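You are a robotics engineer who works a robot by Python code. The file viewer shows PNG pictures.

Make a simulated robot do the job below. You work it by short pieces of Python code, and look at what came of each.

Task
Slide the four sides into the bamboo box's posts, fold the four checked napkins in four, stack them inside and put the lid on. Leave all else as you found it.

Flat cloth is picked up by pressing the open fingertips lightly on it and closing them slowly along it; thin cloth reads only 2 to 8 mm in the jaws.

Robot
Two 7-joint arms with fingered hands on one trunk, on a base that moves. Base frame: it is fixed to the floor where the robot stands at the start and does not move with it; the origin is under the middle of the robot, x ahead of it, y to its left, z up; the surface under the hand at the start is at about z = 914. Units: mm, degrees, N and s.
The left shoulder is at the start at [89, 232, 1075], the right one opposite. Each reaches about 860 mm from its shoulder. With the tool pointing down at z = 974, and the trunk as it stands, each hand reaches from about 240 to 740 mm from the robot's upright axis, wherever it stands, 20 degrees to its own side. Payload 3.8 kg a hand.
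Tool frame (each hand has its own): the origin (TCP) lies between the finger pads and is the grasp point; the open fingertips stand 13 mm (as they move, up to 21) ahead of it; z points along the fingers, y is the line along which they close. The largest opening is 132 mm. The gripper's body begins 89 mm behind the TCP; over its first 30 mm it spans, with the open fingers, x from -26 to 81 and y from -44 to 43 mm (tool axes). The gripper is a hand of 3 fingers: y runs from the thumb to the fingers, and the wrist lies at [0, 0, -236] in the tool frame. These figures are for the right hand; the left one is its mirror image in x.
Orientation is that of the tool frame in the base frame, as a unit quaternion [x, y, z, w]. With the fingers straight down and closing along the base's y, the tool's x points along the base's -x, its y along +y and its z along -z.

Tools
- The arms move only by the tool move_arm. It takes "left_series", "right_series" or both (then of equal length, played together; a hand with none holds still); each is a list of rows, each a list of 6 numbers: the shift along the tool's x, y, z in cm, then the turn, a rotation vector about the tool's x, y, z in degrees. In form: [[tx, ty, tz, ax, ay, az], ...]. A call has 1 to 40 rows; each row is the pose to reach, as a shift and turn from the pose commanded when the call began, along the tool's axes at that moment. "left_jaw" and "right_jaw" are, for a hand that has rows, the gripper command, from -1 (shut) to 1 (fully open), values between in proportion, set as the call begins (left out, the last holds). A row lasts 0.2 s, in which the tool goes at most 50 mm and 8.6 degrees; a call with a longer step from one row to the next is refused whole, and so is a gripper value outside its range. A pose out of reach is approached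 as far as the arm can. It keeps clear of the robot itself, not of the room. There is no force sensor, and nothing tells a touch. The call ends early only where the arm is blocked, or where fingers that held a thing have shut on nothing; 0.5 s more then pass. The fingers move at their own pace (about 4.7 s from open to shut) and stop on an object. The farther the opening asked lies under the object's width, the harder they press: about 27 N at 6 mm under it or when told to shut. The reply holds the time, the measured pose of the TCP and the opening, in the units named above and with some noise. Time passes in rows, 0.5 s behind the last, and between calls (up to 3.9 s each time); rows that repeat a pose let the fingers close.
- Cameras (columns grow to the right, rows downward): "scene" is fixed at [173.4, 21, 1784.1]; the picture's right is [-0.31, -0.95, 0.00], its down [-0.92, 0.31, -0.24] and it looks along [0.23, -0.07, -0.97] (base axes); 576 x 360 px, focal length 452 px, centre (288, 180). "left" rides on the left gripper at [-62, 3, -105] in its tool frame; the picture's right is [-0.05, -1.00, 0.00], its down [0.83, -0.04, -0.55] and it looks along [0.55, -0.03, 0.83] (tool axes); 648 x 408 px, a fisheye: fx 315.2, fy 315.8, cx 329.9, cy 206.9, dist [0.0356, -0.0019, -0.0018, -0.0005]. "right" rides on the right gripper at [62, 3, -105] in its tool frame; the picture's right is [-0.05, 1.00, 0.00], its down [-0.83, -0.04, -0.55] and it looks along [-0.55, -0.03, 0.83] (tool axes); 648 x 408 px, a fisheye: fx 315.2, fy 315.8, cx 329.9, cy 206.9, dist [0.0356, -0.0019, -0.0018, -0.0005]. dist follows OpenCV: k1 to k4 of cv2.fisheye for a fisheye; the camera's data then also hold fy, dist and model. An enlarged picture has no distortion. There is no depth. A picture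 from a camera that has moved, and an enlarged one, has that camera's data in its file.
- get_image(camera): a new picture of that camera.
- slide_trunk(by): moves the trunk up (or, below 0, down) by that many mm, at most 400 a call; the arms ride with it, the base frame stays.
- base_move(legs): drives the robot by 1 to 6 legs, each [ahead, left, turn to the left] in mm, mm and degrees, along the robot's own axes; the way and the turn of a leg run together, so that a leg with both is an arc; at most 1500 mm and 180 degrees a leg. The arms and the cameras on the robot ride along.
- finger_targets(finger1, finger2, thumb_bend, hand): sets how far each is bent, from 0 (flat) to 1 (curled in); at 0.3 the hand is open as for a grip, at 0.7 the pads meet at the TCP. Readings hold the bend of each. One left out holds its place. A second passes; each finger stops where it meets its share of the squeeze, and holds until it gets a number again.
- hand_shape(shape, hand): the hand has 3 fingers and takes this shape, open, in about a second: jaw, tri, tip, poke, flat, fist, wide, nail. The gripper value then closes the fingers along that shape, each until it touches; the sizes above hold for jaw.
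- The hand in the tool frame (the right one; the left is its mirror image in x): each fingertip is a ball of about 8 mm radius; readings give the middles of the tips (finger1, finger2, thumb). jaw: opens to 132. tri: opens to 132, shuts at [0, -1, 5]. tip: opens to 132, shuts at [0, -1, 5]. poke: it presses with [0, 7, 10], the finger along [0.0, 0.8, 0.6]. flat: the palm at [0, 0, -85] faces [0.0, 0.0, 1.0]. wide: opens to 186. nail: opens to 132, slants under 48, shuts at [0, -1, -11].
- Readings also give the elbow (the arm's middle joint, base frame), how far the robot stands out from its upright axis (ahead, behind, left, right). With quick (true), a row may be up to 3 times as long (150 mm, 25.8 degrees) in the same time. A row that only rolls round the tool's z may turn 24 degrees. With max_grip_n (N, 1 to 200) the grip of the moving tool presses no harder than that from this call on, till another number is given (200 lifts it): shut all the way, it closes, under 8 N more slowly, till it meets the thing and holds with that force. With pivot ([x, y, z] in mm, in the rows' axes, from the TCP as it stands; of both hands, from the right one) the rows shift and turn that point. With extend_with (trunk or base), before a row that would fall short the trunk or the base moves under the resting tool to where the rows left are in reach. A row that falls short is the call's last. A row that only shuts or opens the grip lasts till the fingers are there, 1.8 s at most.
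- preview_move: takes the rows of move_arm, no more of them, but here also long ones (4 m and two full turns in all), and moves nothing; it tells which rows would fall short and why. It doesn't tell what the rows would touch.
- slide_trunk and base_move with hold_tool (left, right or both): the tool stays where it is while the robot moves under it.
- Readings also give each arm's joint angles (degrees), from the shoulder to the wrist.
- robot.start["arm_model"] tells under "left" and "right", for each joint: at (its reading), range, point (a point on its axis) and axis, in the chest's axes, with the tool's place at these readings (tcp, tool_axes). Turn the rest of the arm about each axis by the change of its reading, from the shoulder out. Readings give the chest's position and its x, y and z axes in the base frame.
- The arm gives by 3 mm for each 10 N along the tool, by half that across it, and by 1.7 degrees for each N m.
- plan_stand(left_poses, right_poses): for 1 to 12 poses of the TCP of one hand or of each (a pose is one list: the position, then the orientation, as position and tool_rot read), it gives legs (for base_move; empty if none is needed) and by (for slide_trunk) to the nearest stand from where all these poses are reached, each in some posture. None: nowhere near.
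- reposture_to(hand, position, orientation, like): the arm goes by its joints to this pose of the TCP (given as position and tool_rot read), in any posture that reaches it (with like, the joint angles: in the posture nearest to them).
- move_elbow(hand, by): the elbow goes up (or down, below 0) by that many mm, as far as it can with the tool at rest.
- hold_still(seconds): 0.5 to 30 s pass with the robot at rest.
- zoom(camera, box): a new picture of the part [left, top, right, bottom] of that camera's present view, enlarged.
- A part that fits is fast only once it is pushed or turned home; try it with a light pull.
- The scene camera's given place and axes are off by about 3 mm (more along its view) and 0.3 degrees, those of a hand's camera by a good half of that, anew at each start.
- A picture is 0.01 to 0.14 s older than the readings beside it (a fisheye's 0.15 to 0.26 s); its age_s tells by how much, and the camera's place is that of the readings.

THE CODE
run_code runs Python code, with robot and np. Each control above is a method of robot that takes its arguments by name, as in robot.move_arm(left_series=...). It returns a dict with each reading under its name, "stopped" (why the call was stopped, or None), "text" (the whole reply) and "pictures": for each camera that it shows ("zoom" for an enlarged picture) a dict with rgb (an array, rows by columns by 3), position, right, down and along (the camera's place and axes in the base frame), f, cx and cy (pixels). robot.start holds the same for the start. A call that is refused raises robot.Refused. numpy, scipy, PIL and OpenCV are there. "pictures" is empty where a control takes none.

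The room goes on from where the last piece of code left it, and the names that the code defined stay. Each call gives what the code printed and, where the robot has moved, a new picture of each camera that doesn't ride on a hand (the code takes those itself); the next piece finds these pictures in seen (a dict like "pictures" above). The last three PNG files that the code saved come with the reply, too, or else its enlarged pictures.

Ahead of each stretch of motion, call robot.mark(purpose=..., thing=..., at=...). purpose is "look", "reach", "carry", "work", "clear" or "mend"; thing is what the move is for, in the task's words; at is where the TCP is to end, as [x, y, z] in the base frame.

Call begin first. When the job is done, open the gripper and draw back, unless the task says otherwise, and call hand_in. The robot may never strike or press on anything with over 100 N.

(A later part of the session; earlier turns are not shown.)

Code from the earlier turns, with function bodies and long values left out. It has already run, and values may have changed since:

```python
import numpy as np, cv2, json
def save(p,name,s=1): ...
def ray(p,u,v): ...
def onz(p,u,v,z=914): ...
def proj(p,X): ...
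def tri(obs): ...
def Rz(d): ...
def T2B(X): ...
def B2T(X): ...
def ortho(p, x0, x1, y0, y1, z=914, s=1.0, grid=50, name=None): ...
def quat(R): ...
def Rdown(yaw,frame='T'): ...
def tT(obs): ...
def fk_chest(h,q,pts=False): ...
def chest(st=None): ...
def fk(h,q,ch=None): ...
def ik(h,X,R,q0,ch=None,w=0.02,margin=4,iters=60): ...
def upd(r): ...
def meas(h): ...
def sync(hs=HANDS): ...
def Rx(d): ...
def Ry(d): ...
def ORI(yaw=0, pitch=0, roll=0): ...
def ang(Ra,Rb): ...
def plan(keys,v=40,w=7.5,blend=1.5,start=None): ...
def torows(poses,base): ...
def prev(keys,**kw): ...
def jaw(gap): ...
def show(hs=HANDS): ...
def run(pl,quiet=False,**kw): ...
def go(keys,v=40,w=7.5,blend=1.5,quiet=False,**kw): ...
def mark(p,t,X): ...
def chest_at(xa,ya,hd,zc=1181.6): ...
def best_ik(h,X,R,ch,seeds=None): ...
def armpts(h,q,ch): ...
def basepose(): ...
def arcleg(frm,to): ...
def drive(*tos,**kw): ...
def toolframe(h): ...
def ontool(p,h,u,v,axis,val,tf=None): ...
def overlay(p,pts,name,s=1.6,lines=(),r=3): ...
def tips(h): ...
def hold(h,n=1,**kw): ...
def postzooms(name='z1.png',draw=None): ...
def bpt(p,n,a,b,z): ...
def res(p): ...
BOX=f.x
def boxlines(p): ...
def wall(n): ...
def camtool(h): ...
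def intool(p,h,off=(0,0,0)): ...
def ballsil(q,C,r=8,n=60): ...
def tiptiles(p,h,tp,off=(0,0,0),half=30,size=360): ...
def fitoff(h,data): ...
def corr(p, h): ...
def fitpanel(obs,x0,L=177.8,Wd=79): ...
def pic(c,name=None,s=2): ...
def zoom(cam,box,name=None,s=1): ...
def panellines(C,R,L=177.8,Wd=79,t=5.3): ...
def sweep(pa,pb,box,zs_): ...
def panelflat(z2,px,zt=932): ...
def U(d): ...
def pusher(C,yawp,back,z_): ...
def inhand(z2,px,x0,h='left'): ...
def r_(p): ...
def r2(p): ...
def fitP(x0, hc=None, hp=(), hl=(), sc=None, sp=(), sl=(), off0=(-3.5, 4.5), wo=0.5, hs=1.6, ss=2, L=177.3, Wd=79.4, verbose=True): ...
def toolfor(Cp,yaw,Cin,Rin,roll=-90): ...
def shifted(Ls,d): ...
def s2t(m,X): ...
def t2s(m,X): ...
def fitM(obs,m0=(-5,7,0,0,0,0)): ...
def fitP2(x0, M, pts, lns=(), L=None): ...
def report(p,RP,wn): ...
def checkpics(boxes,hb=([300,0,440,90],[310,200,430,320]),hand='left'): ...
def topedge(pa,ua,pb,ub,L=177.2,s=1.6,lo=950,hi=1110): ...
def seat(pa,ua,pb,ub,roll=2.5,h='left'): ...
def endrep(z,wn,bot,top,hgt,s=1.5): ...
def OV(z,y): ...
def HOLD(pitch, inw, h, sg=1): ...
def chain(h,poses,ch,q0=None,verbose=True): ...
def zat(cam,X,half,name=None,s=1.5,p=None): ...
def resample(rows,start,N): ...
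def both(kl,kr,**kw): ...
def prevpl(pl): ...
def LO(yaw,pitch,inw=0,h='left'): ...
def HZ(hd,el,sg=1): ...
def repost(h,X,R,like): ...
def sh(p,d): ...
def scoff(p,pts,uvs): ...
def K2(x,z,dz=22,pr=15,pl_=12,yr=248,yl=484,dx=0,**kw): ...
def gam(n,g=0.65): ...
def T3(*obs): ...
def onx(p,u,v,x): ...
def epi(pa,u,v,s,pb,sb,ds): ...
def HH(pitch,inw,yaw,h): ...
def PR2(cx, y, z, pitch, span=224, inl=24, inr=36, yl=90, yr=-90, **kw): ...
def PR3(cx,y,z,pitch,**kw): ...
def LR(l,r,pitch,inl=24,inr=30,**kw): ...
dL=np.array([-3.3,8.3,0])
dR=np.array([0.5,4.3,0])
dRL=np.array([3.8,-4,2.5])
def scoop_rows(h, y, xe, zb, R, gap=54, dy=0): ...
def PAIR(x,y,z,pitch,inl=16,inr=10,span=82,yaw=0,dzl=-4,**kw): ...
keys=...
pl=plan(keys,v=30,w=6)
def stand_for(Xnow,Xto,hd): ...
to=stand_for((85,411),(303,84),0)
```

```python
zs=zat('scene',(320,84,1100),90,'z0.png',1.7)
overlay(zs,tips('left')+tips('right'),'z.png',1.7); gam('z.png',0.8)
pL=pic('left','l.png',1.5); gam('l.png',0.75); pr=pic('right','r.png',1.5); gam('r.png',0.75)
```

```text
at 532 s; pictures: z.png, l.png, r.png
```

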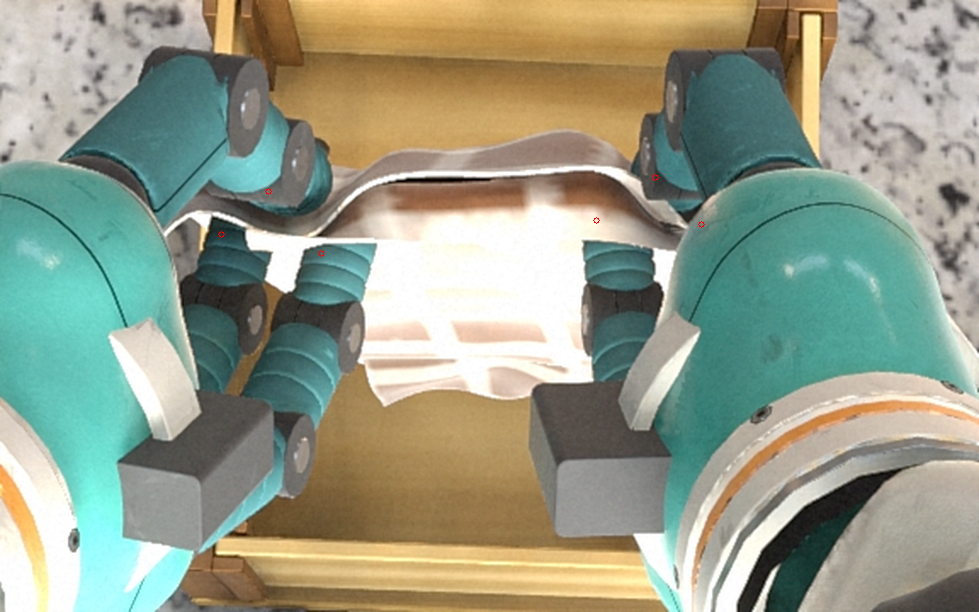

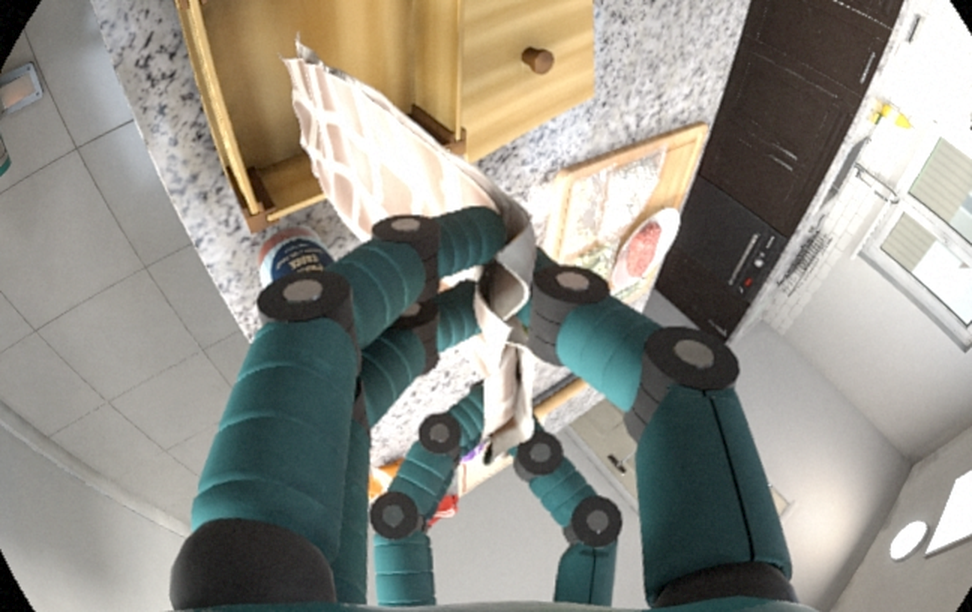

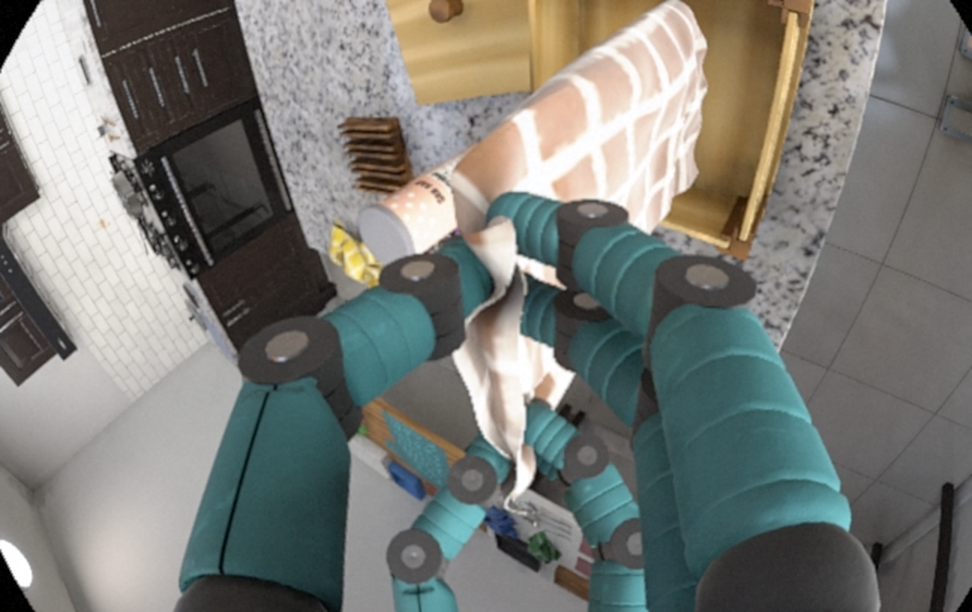

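```python
zl=zoom('left',[100,0,330,170]); zr=zoom('right',[340,0,570,190])
def boxov(p,d,name,dz=0):
    B=BOX.copy(); B[0]+=d[0]; B[1]+=d[1]; B[7]+=dz
    overlay(p,[],name,1.5,lines=boxlines(B)); gam(name,0.85)
boxov(zl,dL,'l.png',3); boxov(zr,dR,'r.png',5.5)
```

```text
at 532 s; pictures: l.png, r.png
```

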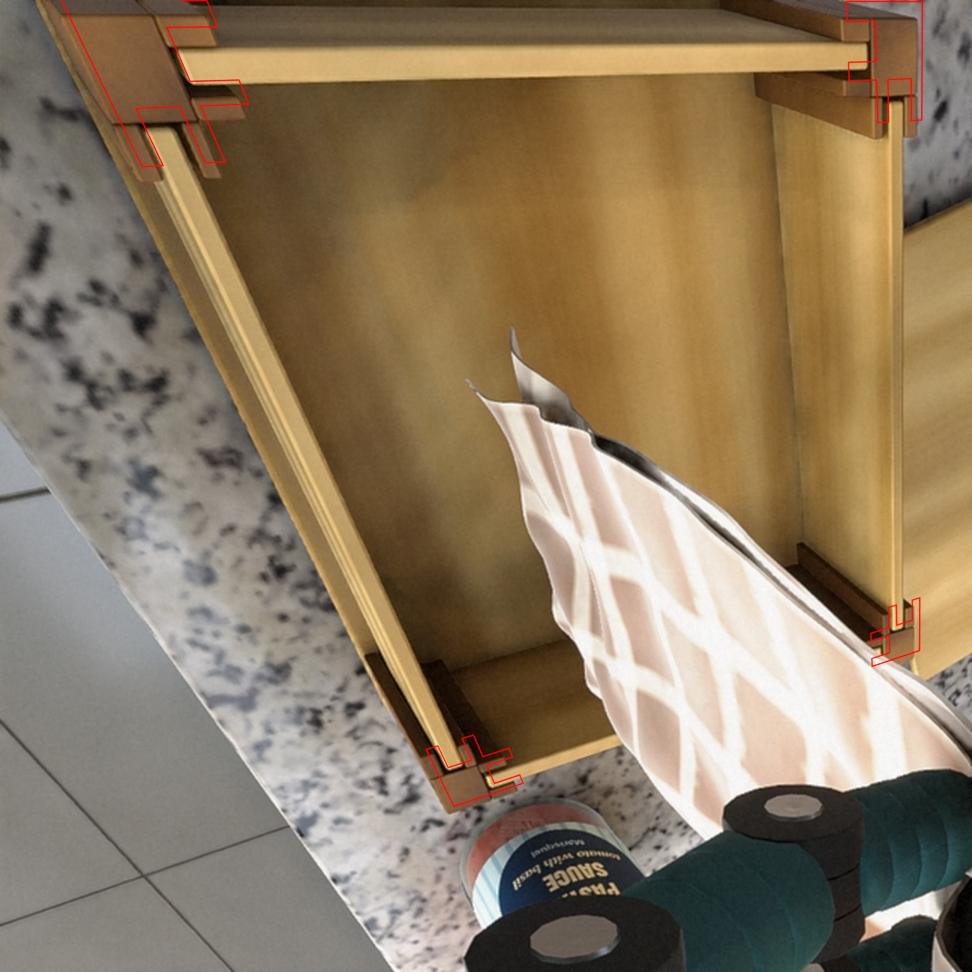

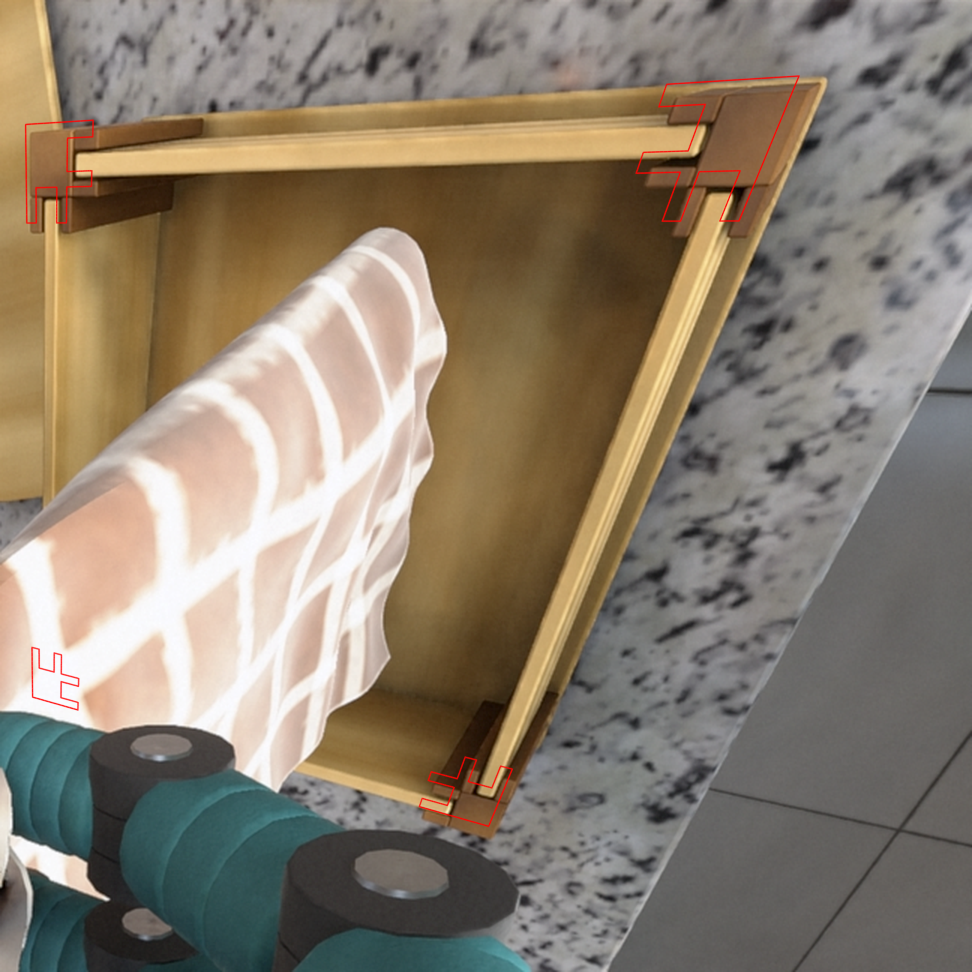

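```python
dL=np.array([-4,5,0.]); dR=np.array([-1,6,0.]); dRL=np.array([3,-2,2.5])
zlR=sh(zl,np.array([3,1,2.5]))
print('under corner',T3((zlR,468,380,1.5),(zr,390,655,1.5)))
print('top corner',B2T(onz(zlR,513/1.5,325/1.5,1030)).round(),'crease',B2T(onz(zr,385/1.5,228/1.5,1030)).round(),'mid',B2T(onz(zr,433/1.5,460/1.5,1028)).round())
def PB(x,z,pitch,y=83,**kw): return PAIR(x,y-(x-360)*0.03,z,pitch,span=83,yaw=-1.7,**kw)
keys=[PB(304,1215,30),PB(306,1180,30),PB(335,1150,30),PB(385,1098,30),PB(436,1046,28),PB(400,1030,22),PB(355,990,12),PB(326,950,5)]
prevpl(plan(keys,v=20))
```

```text
under corner (array([ 304.6,  125.1, 1024. ]), array([0.1, 0.1]))
top corner [ 320.  137. 1030.] crease [ 331.    3. 1030.] mid [ 305.   60. 1028.]
24 rows: every row is in reach
at 532 s; pictures: scene
```

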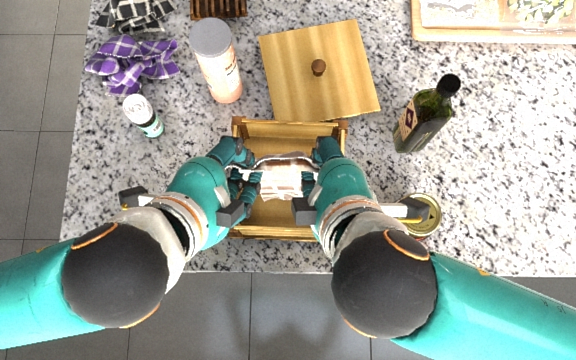

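```python
keys=[PB(296,1215,30,y=98,dzl=1),PB(298,1184,30,y=98,dzl=1,v=12),PB(328,1156,30,y=96,dzl=1,v=14),PB(390,1100,30,y=92,dzl=0,v=16),PB(452,1051,30,y=88,dzl=-1,v=16)]
pl=plan(keys,v=20)
if prevpl(pl):
    mark('work','brown napkin',(452,44,1051)); r=run(pl)
```

```text
21 rows: every row is in reach
left T [ 450.1  127.4 1048. ] err [-0.2 -1.3  0.5] aerr 0.2 gap 0.0 q [  90   32  -56   64   71  -70 -138] elb [ 120.  393. 1187.]
right T [ 450.9   43.8 1051.3] err [0.2 0.1 0.3] aerr 0.1 gap 0.0 q [ 103   38  -83   66   85  -61 -128] elb [ 112. -195. 1257.]
at 537 s; pictures: scene
```

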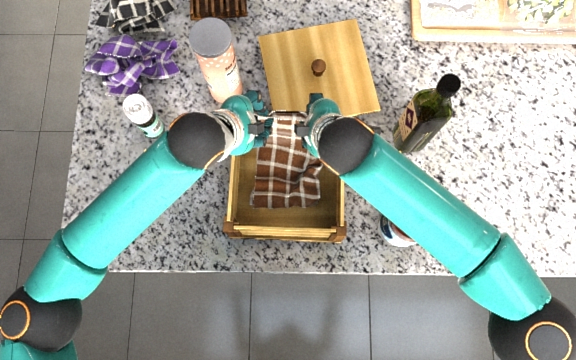

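```python
zs=zat('scene',(370,80,940),65,'z.png',1.7); gam('z.png',0.7)
im=ortho(sh(zs,dR),260,470,-20,190,z=931,s=4,name='o.png',grid=20); gam('o.png',0.75)
pr=pic('right','r.png',1.5); gam('r.png',0.7)
```

```text
at 537 s; pictures: z.png, o.png, r.png
```

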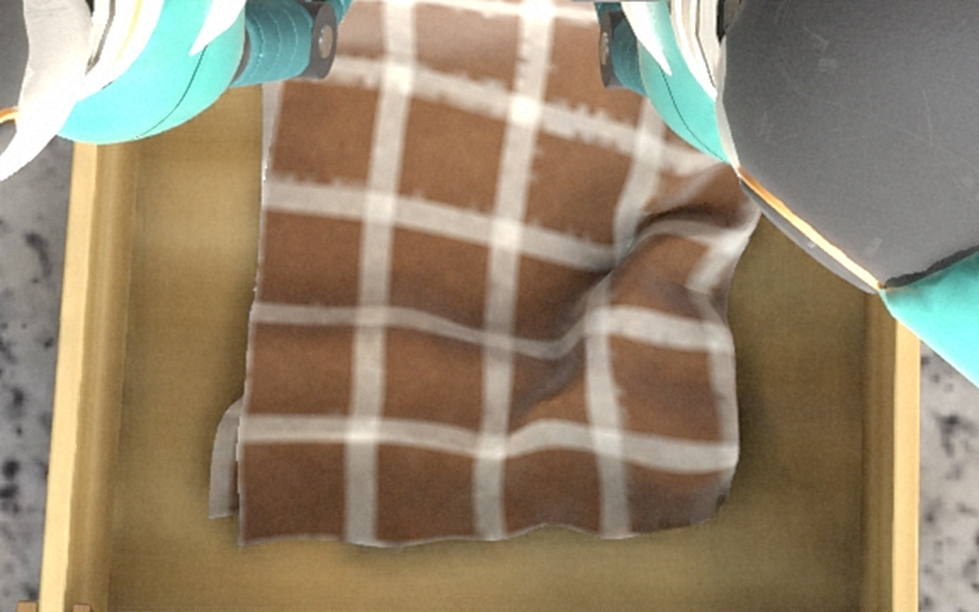

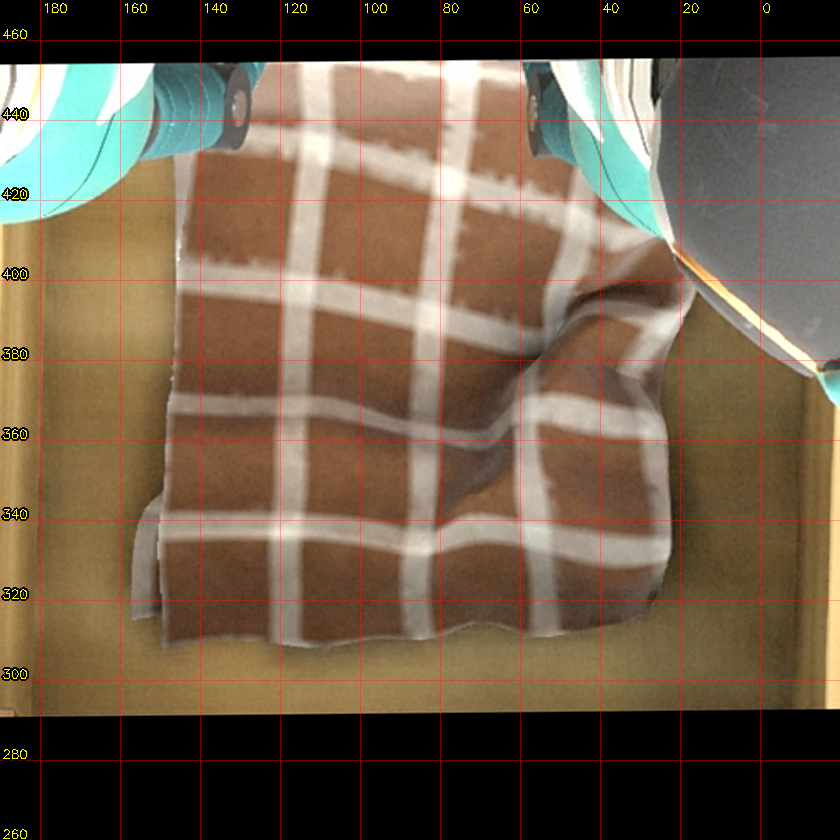

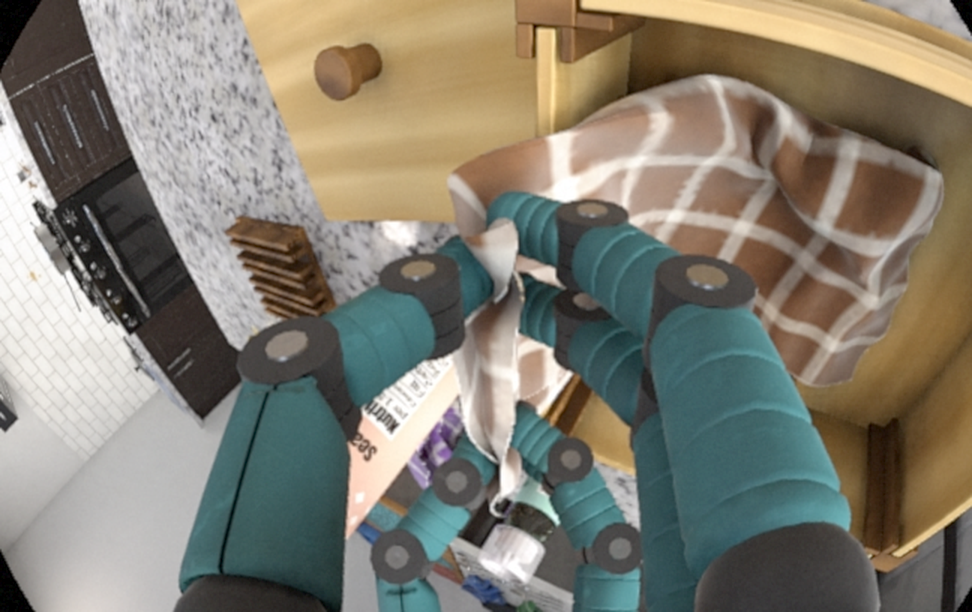

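```python
k=PB(462,1054,30,y=92,dzl=-3); k['right']=(k['right'][0]+np.array([14,0,8]),k['right'][1])
pl=plan([k],v=10,blend=1)
if prevpl(pl):
    mark('work','brown napkin',k['right'][0]); r=run(pl)
```

```text
4 rows: every row is in reach
left T [ 460.6  130.9 1048.7] err [ 0.4 -1.5  0.2] aerr 0.3 gap 0.0 q [  91   31  -56   60   72  -69 -140] elb [ 121.  387. 1188.]
right T [ 474.8   47.8 1061.8] err [ 0.1  0.3 -0.2] aerr 0.1 gap 0.0 q [ 104   34  -81   54   88  -62 -136] elb [ 118. -168. 1253.]
at 538 s; pictures: scene
```

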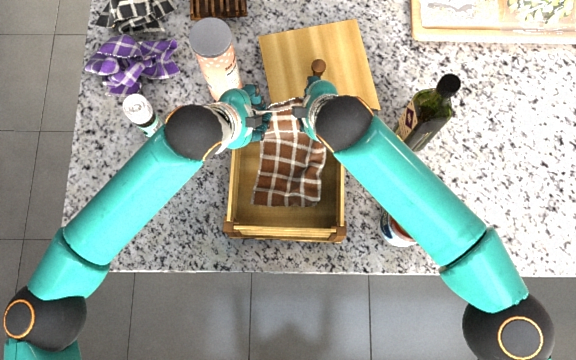

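```python
zs=zat('scene',(370,80,940),65,'z.png',1.7); gam('z.png',0.7)
im=ortho(sh(zs,dR),260,470,-20,190,z=931,s=4,name='o.png',grid=20); gam('o.png',0.75)
pr=pic('right','r.png',1.5); gam('r.png',0.7)
```

```text
at 538 s; pictures: z.png, o.png, r.png
```

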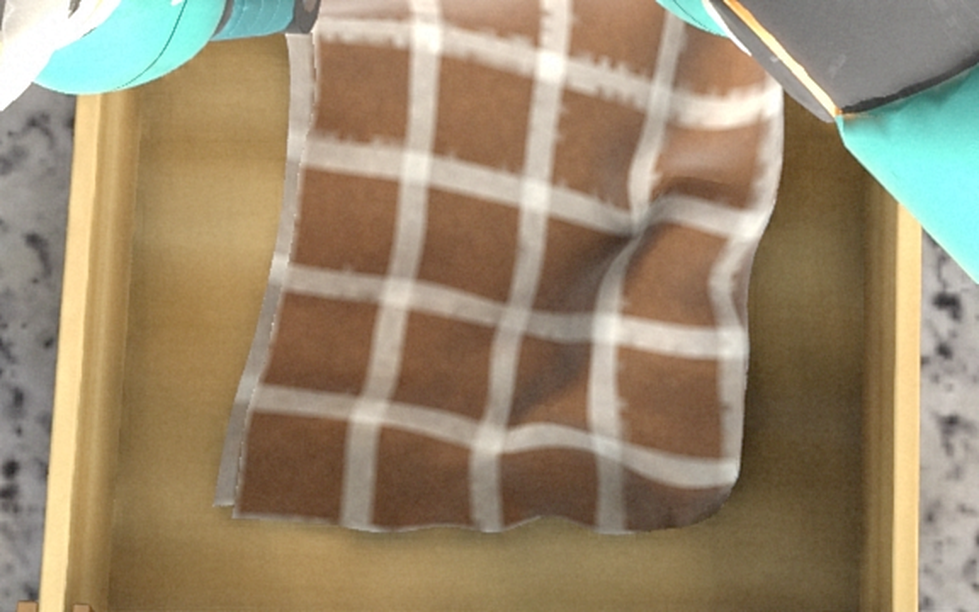

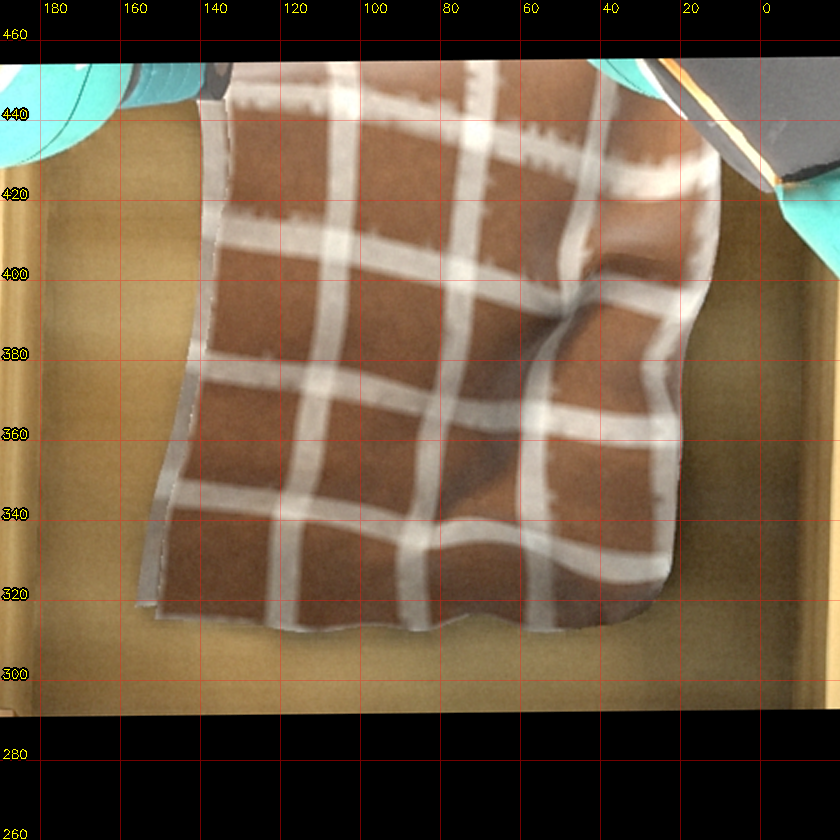

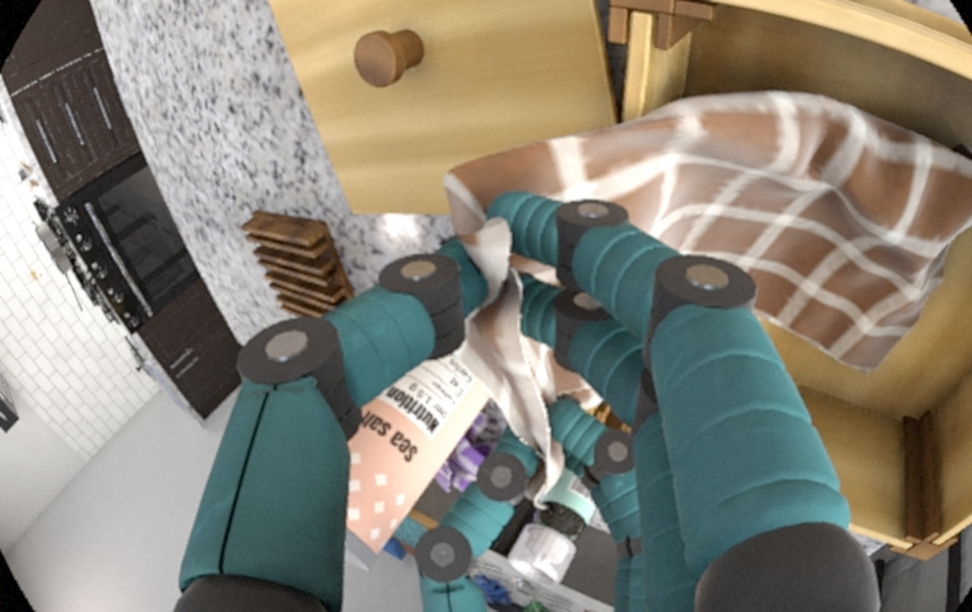

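```python
k1=PB(441,1048,27,y=86,dzl=-6); k1['right'][0][0]-=6; k1['left'][0][0]+=6
k2=PB(390,1028,18,y=83,dzl=-6); k2['right'][0][0]-=4; k2['left'][0][0]+=4
keys=[k1,k2,PB(349,992,10,y=81,dzl=-5),PB(332,964,5,y=80,dzl=-3,v=12)]
pl=plan(keys,v=16)
if prevpl(pl):
    mark('work','brown napkin',(332,39,964)); r=run(pl)
```

```text
15 rows: every row is in reach
left T [330.6 122.9 958.4] err [ 0.4 -1.4 -0.1] aerr 0.3 gap 0.0 q [  83   33  -57   73   84  -83 -129] elb [ 114.  409. 1148.]
right T [331.6  39.6 963.6] err [ 0.8  0.2 -0.4] aerr 0.1 gap 0.0 q [  97   42  -83   76  100  -72 -126] elb [ 110. -221. 1227.]
at 542 s; pictures: scene
```

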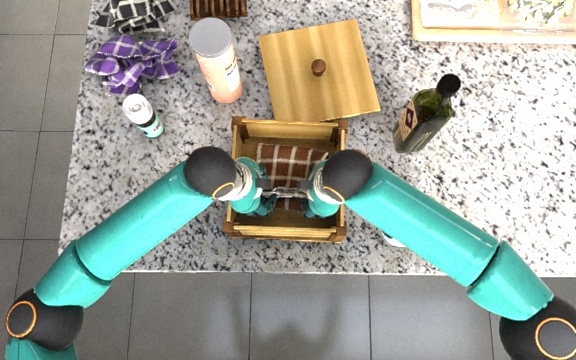

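```python
zs=zat('scene',(360,80,940),65,'z.png',1.7); gam('z.png',0.65)
pL=pic('left','l.png',1.5); gam('l.png',0.65); pr=pic('right','r.png',1.5); gam('r.png',0.65)
```

```text
at 542 s; pictures: z.png, l.png, r.png
```

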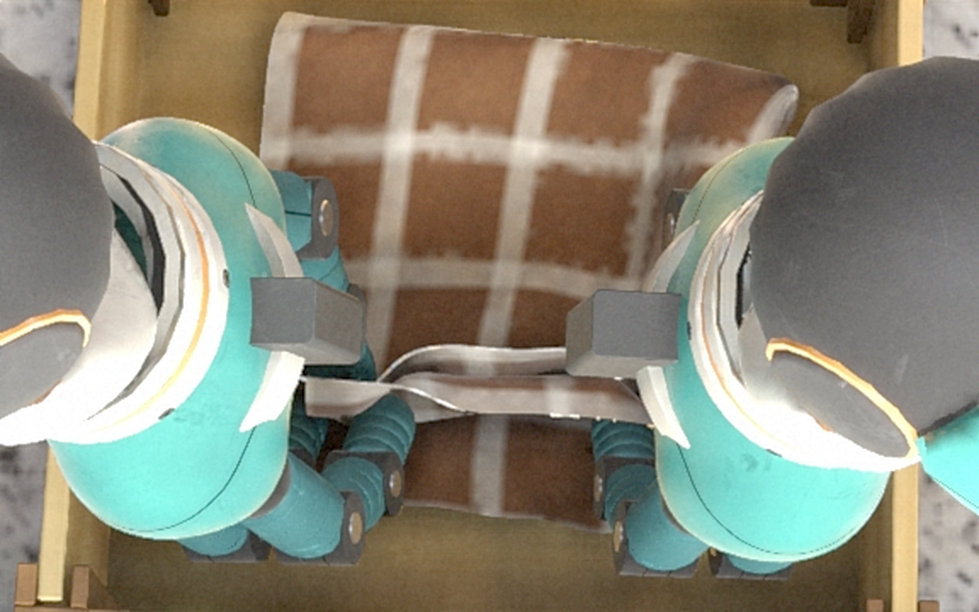

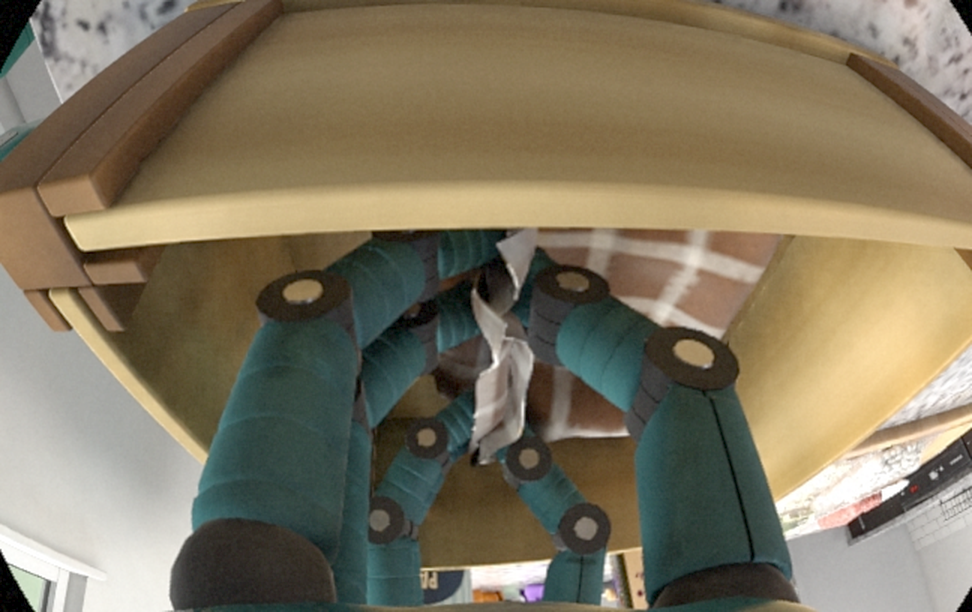

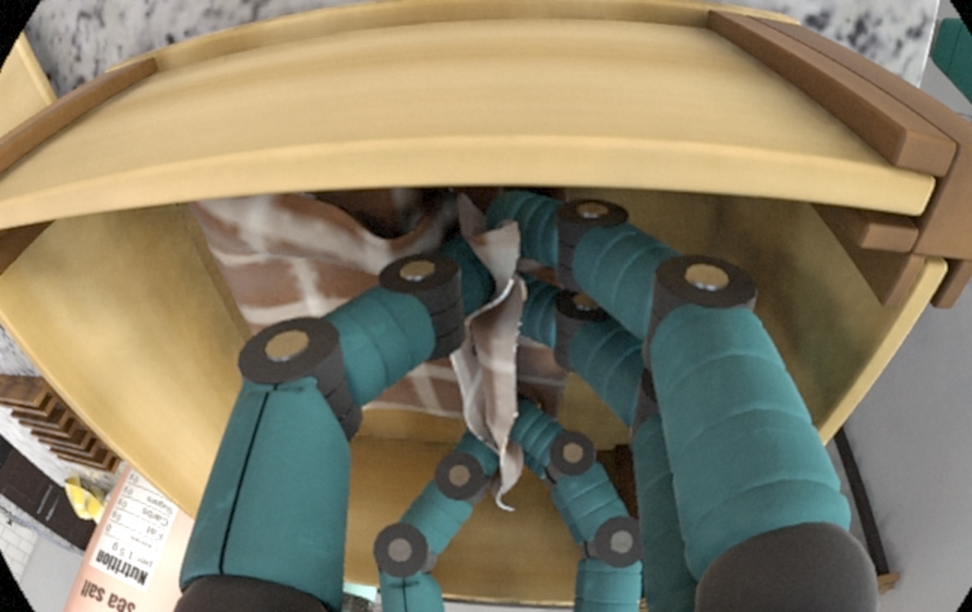

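```python
zR=sh(zs,dR)
for n,u,v,z in [('lower edge L',410,505,931),('lower edge R',600,530,931),('fold L',285,15,940),('fold M',545,38,940),('fold R',790,82,945),('s3',530,150,940),('s2',505,272,940),('near wall',500,606,1006)]: print(n,B2T(onz(zR,u/1.7,v/1.7,z)).round())
```

```text
lower edge L [309. 106. 931.]
lower edge R [303.  57. 931.]
fold L [436. 140. 940.]
fold M [431.  72. 940.]
fold R [418.   9. 945.]
s3 [400.  76. 940.]
s2 [368.  82. 940.]
near wall [ 272.   83. 1006.]
at 542 s; pictures: none, as the robot has not moved
```

```python
z2=zat('scene',(290,80,1000),60,'z.png',1.7); gam('z.png',0.7)
im=ortho(sh(z2,dR),235,345,-20,190,z=1004,s=4.5,name='o.png',grid=10); gam('o.png',0.75)
```

```text
at 542 s; pictures: z.png, o.png
```

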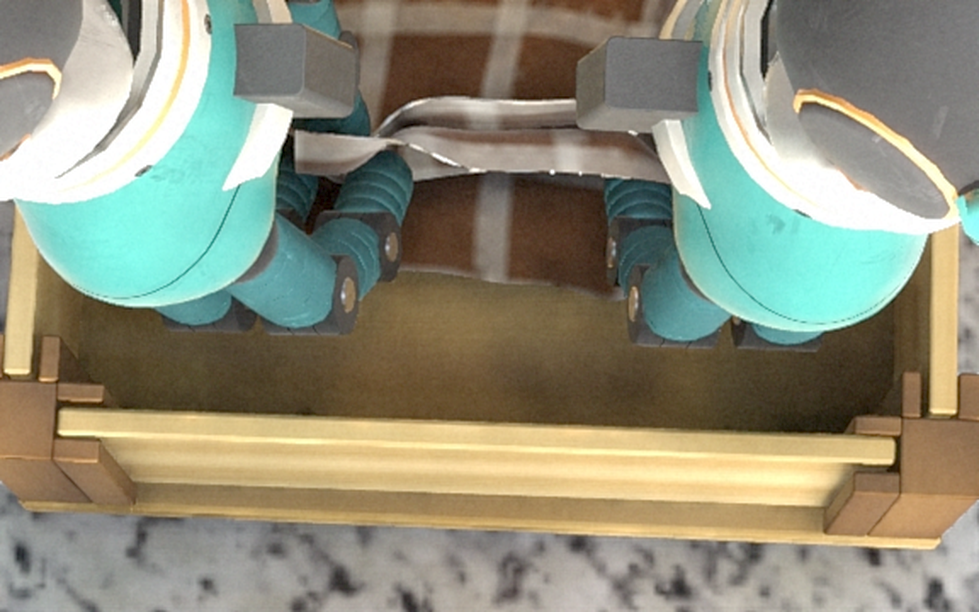

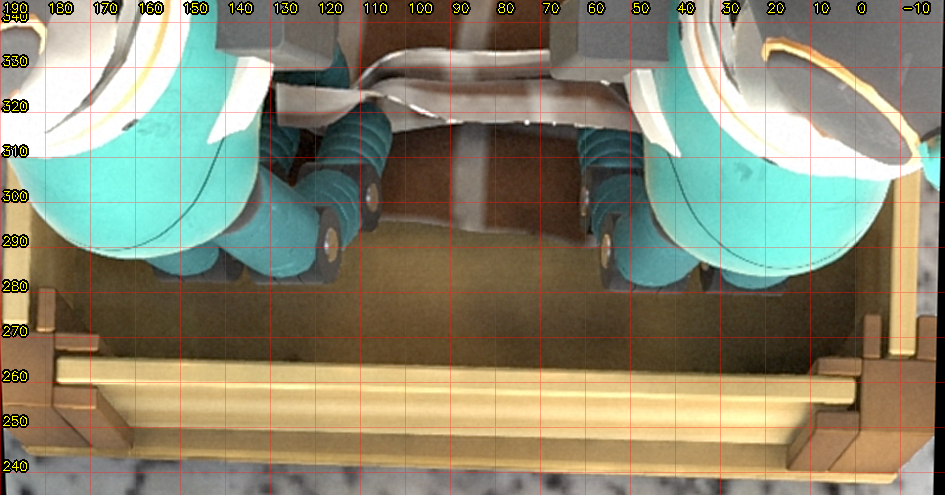

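```python
mark('work','brown napkin',(329,39,954))
r=run(plan([PB(329,954,5,y=80,dzl=-2,v=8)],blend=1),quiet=True)
mark('clear','brown napkin',(322,30,1060))
keys=[PB(329,955,5,y=80,dzl=-2,n=4),PB(327,985,4,y=80,dzl=-2,v=10),PB(325,1060,8,y=80,dzl=0,v=22)]
r=run(plan(keys,blend=1),left_jaw=jaw(26),right_jaw=jaw(26))
```

```text
left T [ 323.8  123.7 1057.5] err [ 0.6 -0.8  0. ] aerr 0.4 gap 26.8 q [  90   36  -53   77   86  -90 -125] elb [ 117.  414. 1196.]
right T [ 324.3   38.7 1059.9] err [ 0.5 -0.8 -0.1] aerr 0.2 gap 26.8 q [ 105   46  -79   79  103  -79 -124] elb [  99. -231. 1276.]
at 546 s; pictures: scene
```

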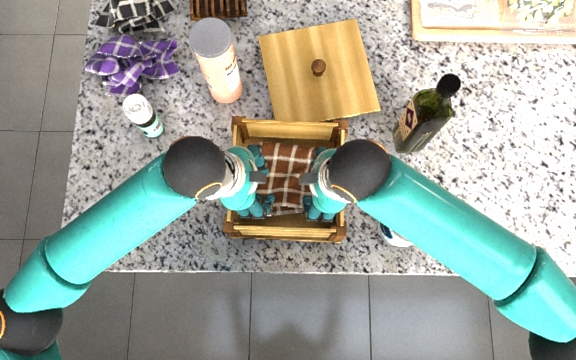

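```python
zs=zat('scene',(360,80,940),65,'z.png',1.7); gam('z.png',0.65)
pL=pic('left','l.png',1.5); gam('l.png',0.65); pr=pic('right','r.png',1.5); gam('r.png',0.65)
```

```text
at 546 s; pictures: z.png, l.png, r.png
```

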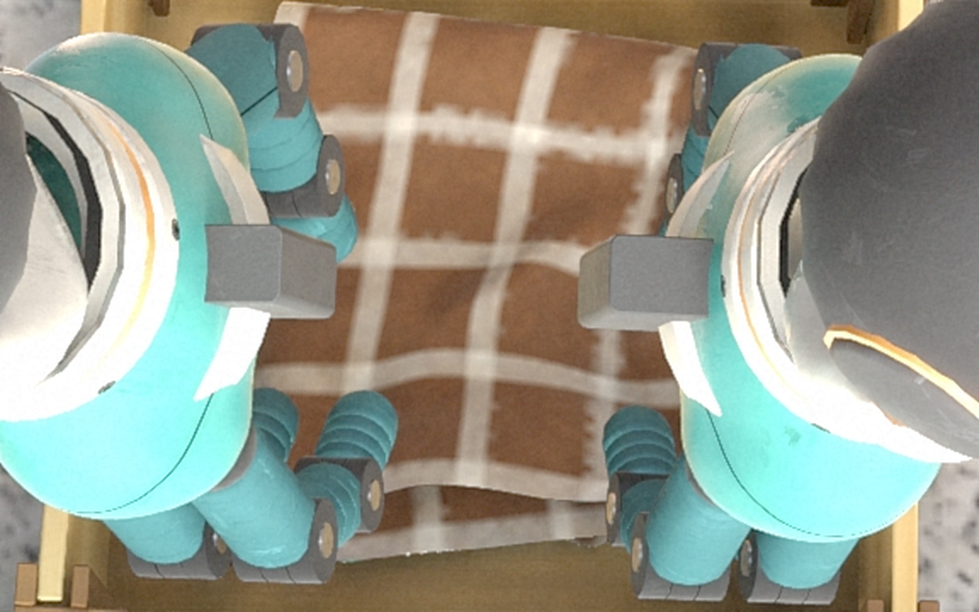

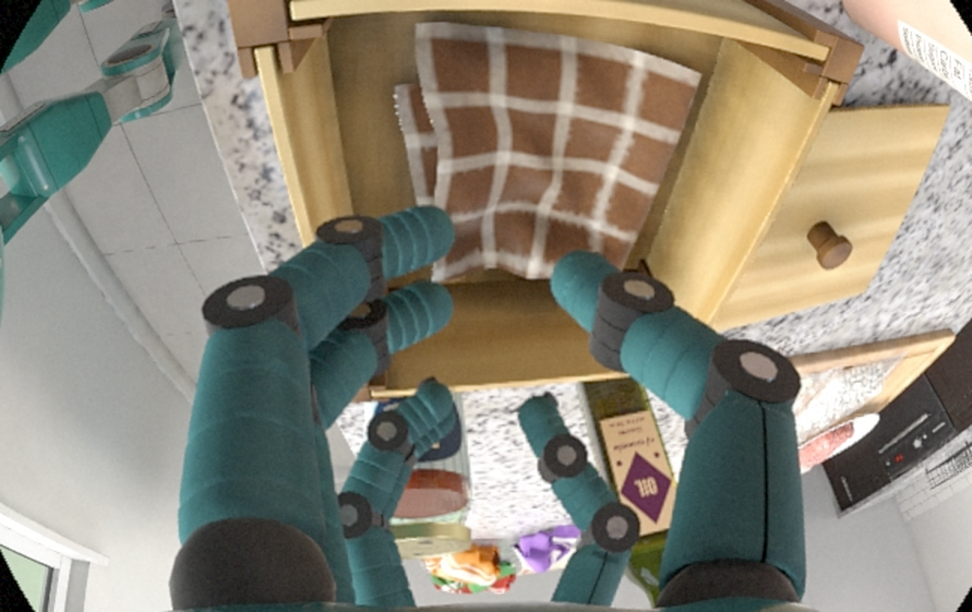

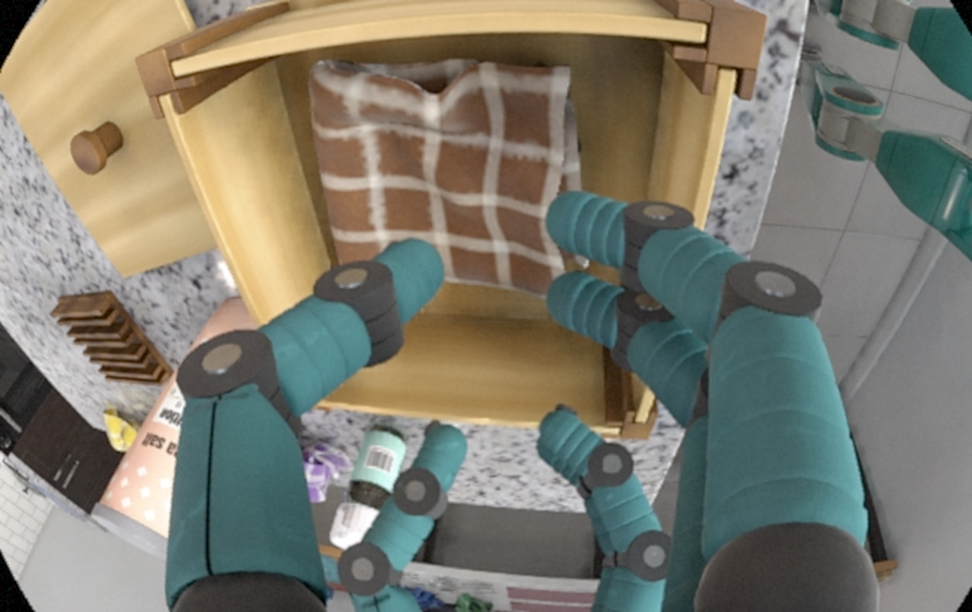

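```python
zl=zoom('left',[240,0,480,220],'l.png',1.5); gam('l.png',0.65)
zr=zoom('right',[180,20,420,220],'r.png',1.5); gam('r.png',0.65)
```

```text
at 546 s; pictures: l.png, r.png
```

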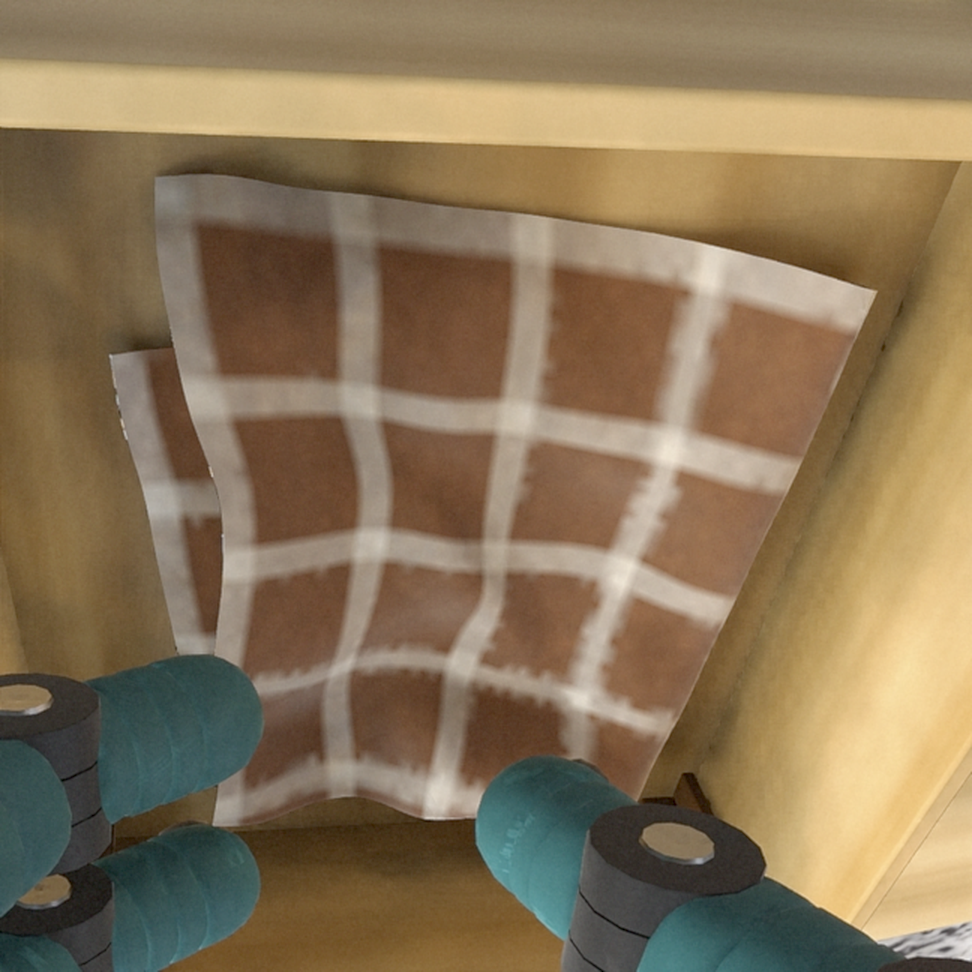

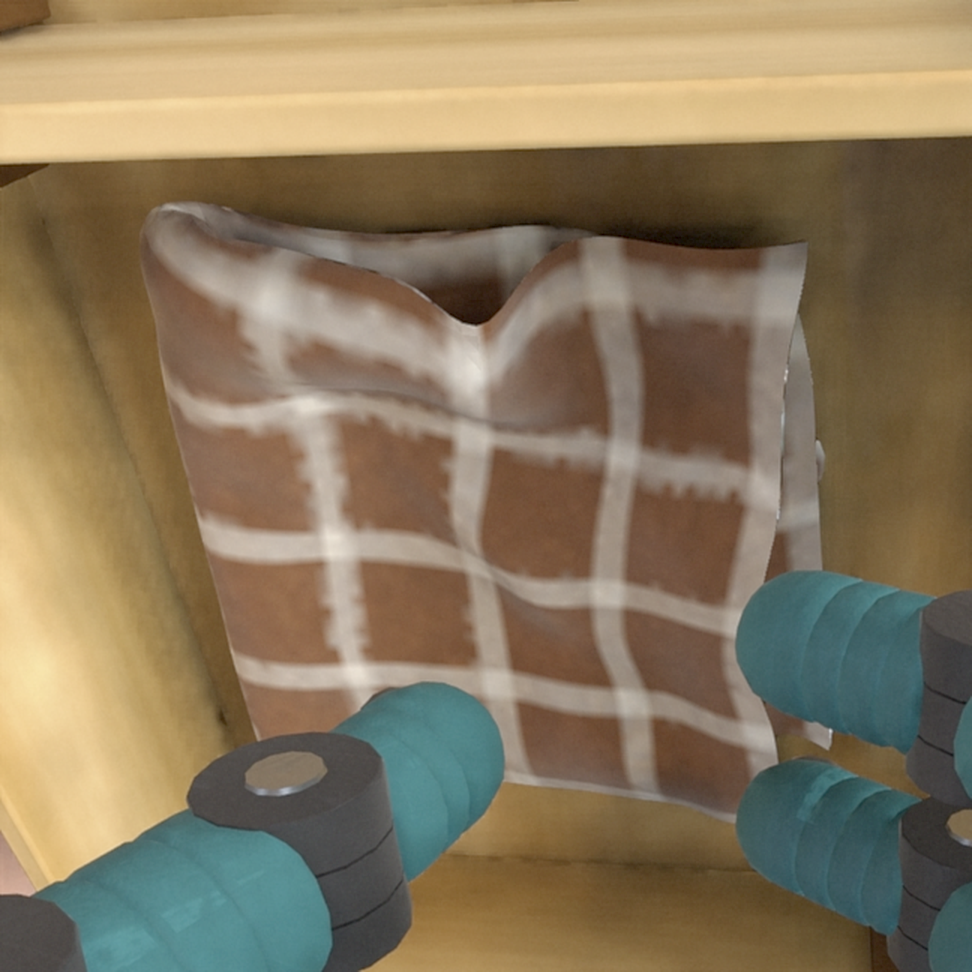

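```python
zlR=sh(zl,np.array([3,1,2.5]))
for n,a,b in [('crease s2',(440,800),(465,365)),('crease s1',(340,775),(612,295)),('99 s3',(580,698),(318,410)),('66 s3',(620,575),(340,548)),('66 s1',(372,548),(608,595)),('33 s2',(513,418),(497,683)),('sheet3 corner',(110,355),(830,750))]:
    print(n,T3((zlR,*a,1.5),(zr,*b,1.5)))
print('top corner',B2T(onz(zlR,156/1.5,178/1.5,935)).round(),'fold L',B2T(onz(zlR,877/1.5,291/1.5,938)).round())
```

```text
crease s2 (array([362.7,  30.2, 962.5]), array([0.4, 0.4]))
crease s1 (array([338.9,  25.1, 945.3]), array([0., 0.]))
99 s3 (array([401.3,  44.7, 943.5]), array([0.2, 0.2]))
66 s3 (array([406.4,  77.6, 939. ]), array([0.4, 0.4]))
66 s1 (array([345.8,  89.1, 940.4]), array([0.2, 0.2]))
33 s2 (array([375.7, 115.6, 937.2]), array([0.9, 0.9]))
sheet3 corner (array([294.5, 132.2, 940.8]), array([0.1, 0.1]))
top corner [306. 159. 935.] fold L [445. 139. 938.]
at 546 s; pictures: none, as the robot has not moved
```

```python
zp=zoom('scene',[78,28,186,102],'z.png',1.8); gam('z.png',0.8)
im=ortho(zp,520,720,280,530,z=930,s=4,name='o.png',grid=20); gam('o.png',0.8)
```

```text
at 546 s; pictures: z.png, o.png
```

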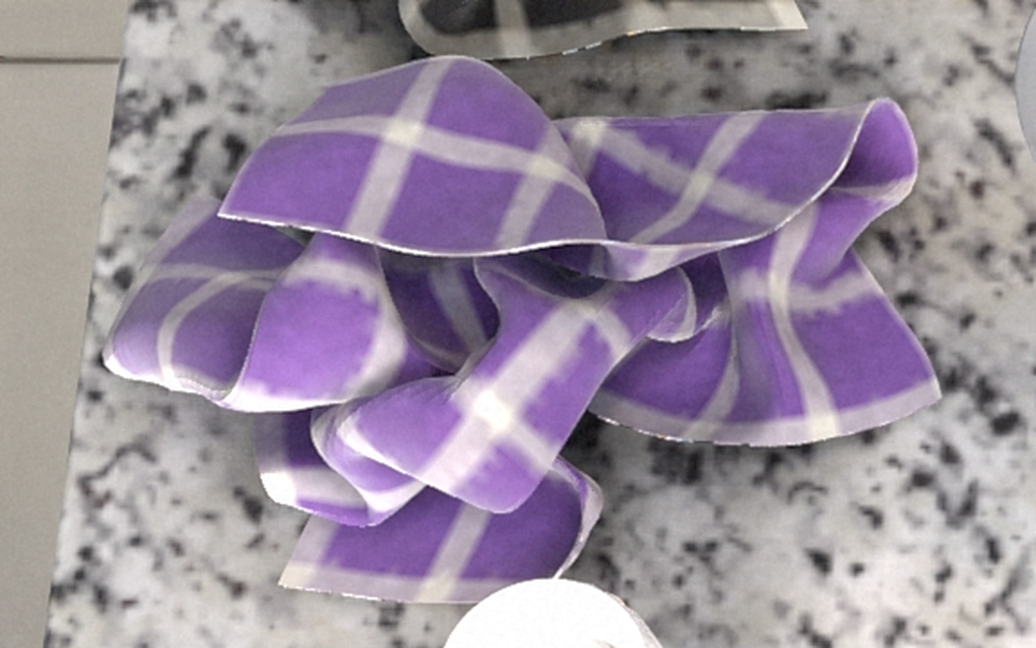

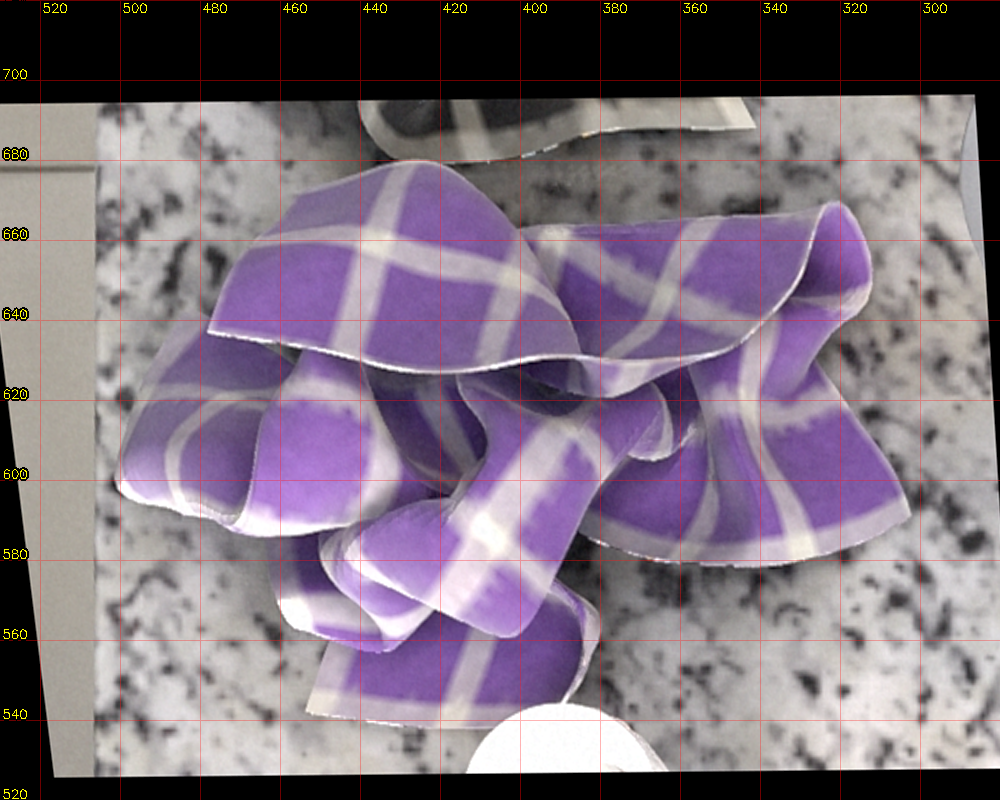

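```python
keys=[dict(left=((275,185,1105),HOLD(45,14,'left')),right=((275,20,1105),HOLD(45,14,'right')))]
pl=plan(keys,v=25,w=7)
if prevpl(pl):
    mark('reach','purple napkin',(700,570,1105)); r=run(pl,left_jaw=jaw(44),right_jaw=jaw(44))
    r=drive((-230,720,-35),(620,1070,-90))
```

```text
7 rows: every row is in reach
left T [ 275.7  183.6 1105.6] err [ 0.7 -1.4  0.6] aerr 0.4 gap 44.0 q [  84   58  -53  126   56  -82 -101] elb [  65.  529. 1204.]
right T [ 275.6   19.5 1104.6] err [ 0.6 -0.5 -0.4] aerr 0.2 gap 44.2 q [105  66 -81 126  60 -64 -90] elb [  39. -326. 1299.]
stopped None base [ 621.8 1064.7  -90.1] chest [934.9, 819.5, 1181.5] out [540.0, 280.0, 500.0, 500.0]
left T [ 699.4  560.9 1105.4] err [0. 0. 0.] aerr 0.0 gap 44.0 q [  84   58  -53  126   56  -82 -101] elb [1045.  771. 1203.]
right T [ 534.7  560.4 1104.6] err [0. 0. 0.] aerr 0.0 gap 44.2 q [106  66 -81 126  61 -64 -91] elb [ 190.  797. 1299.]
at 562 s; pictures: scene
```

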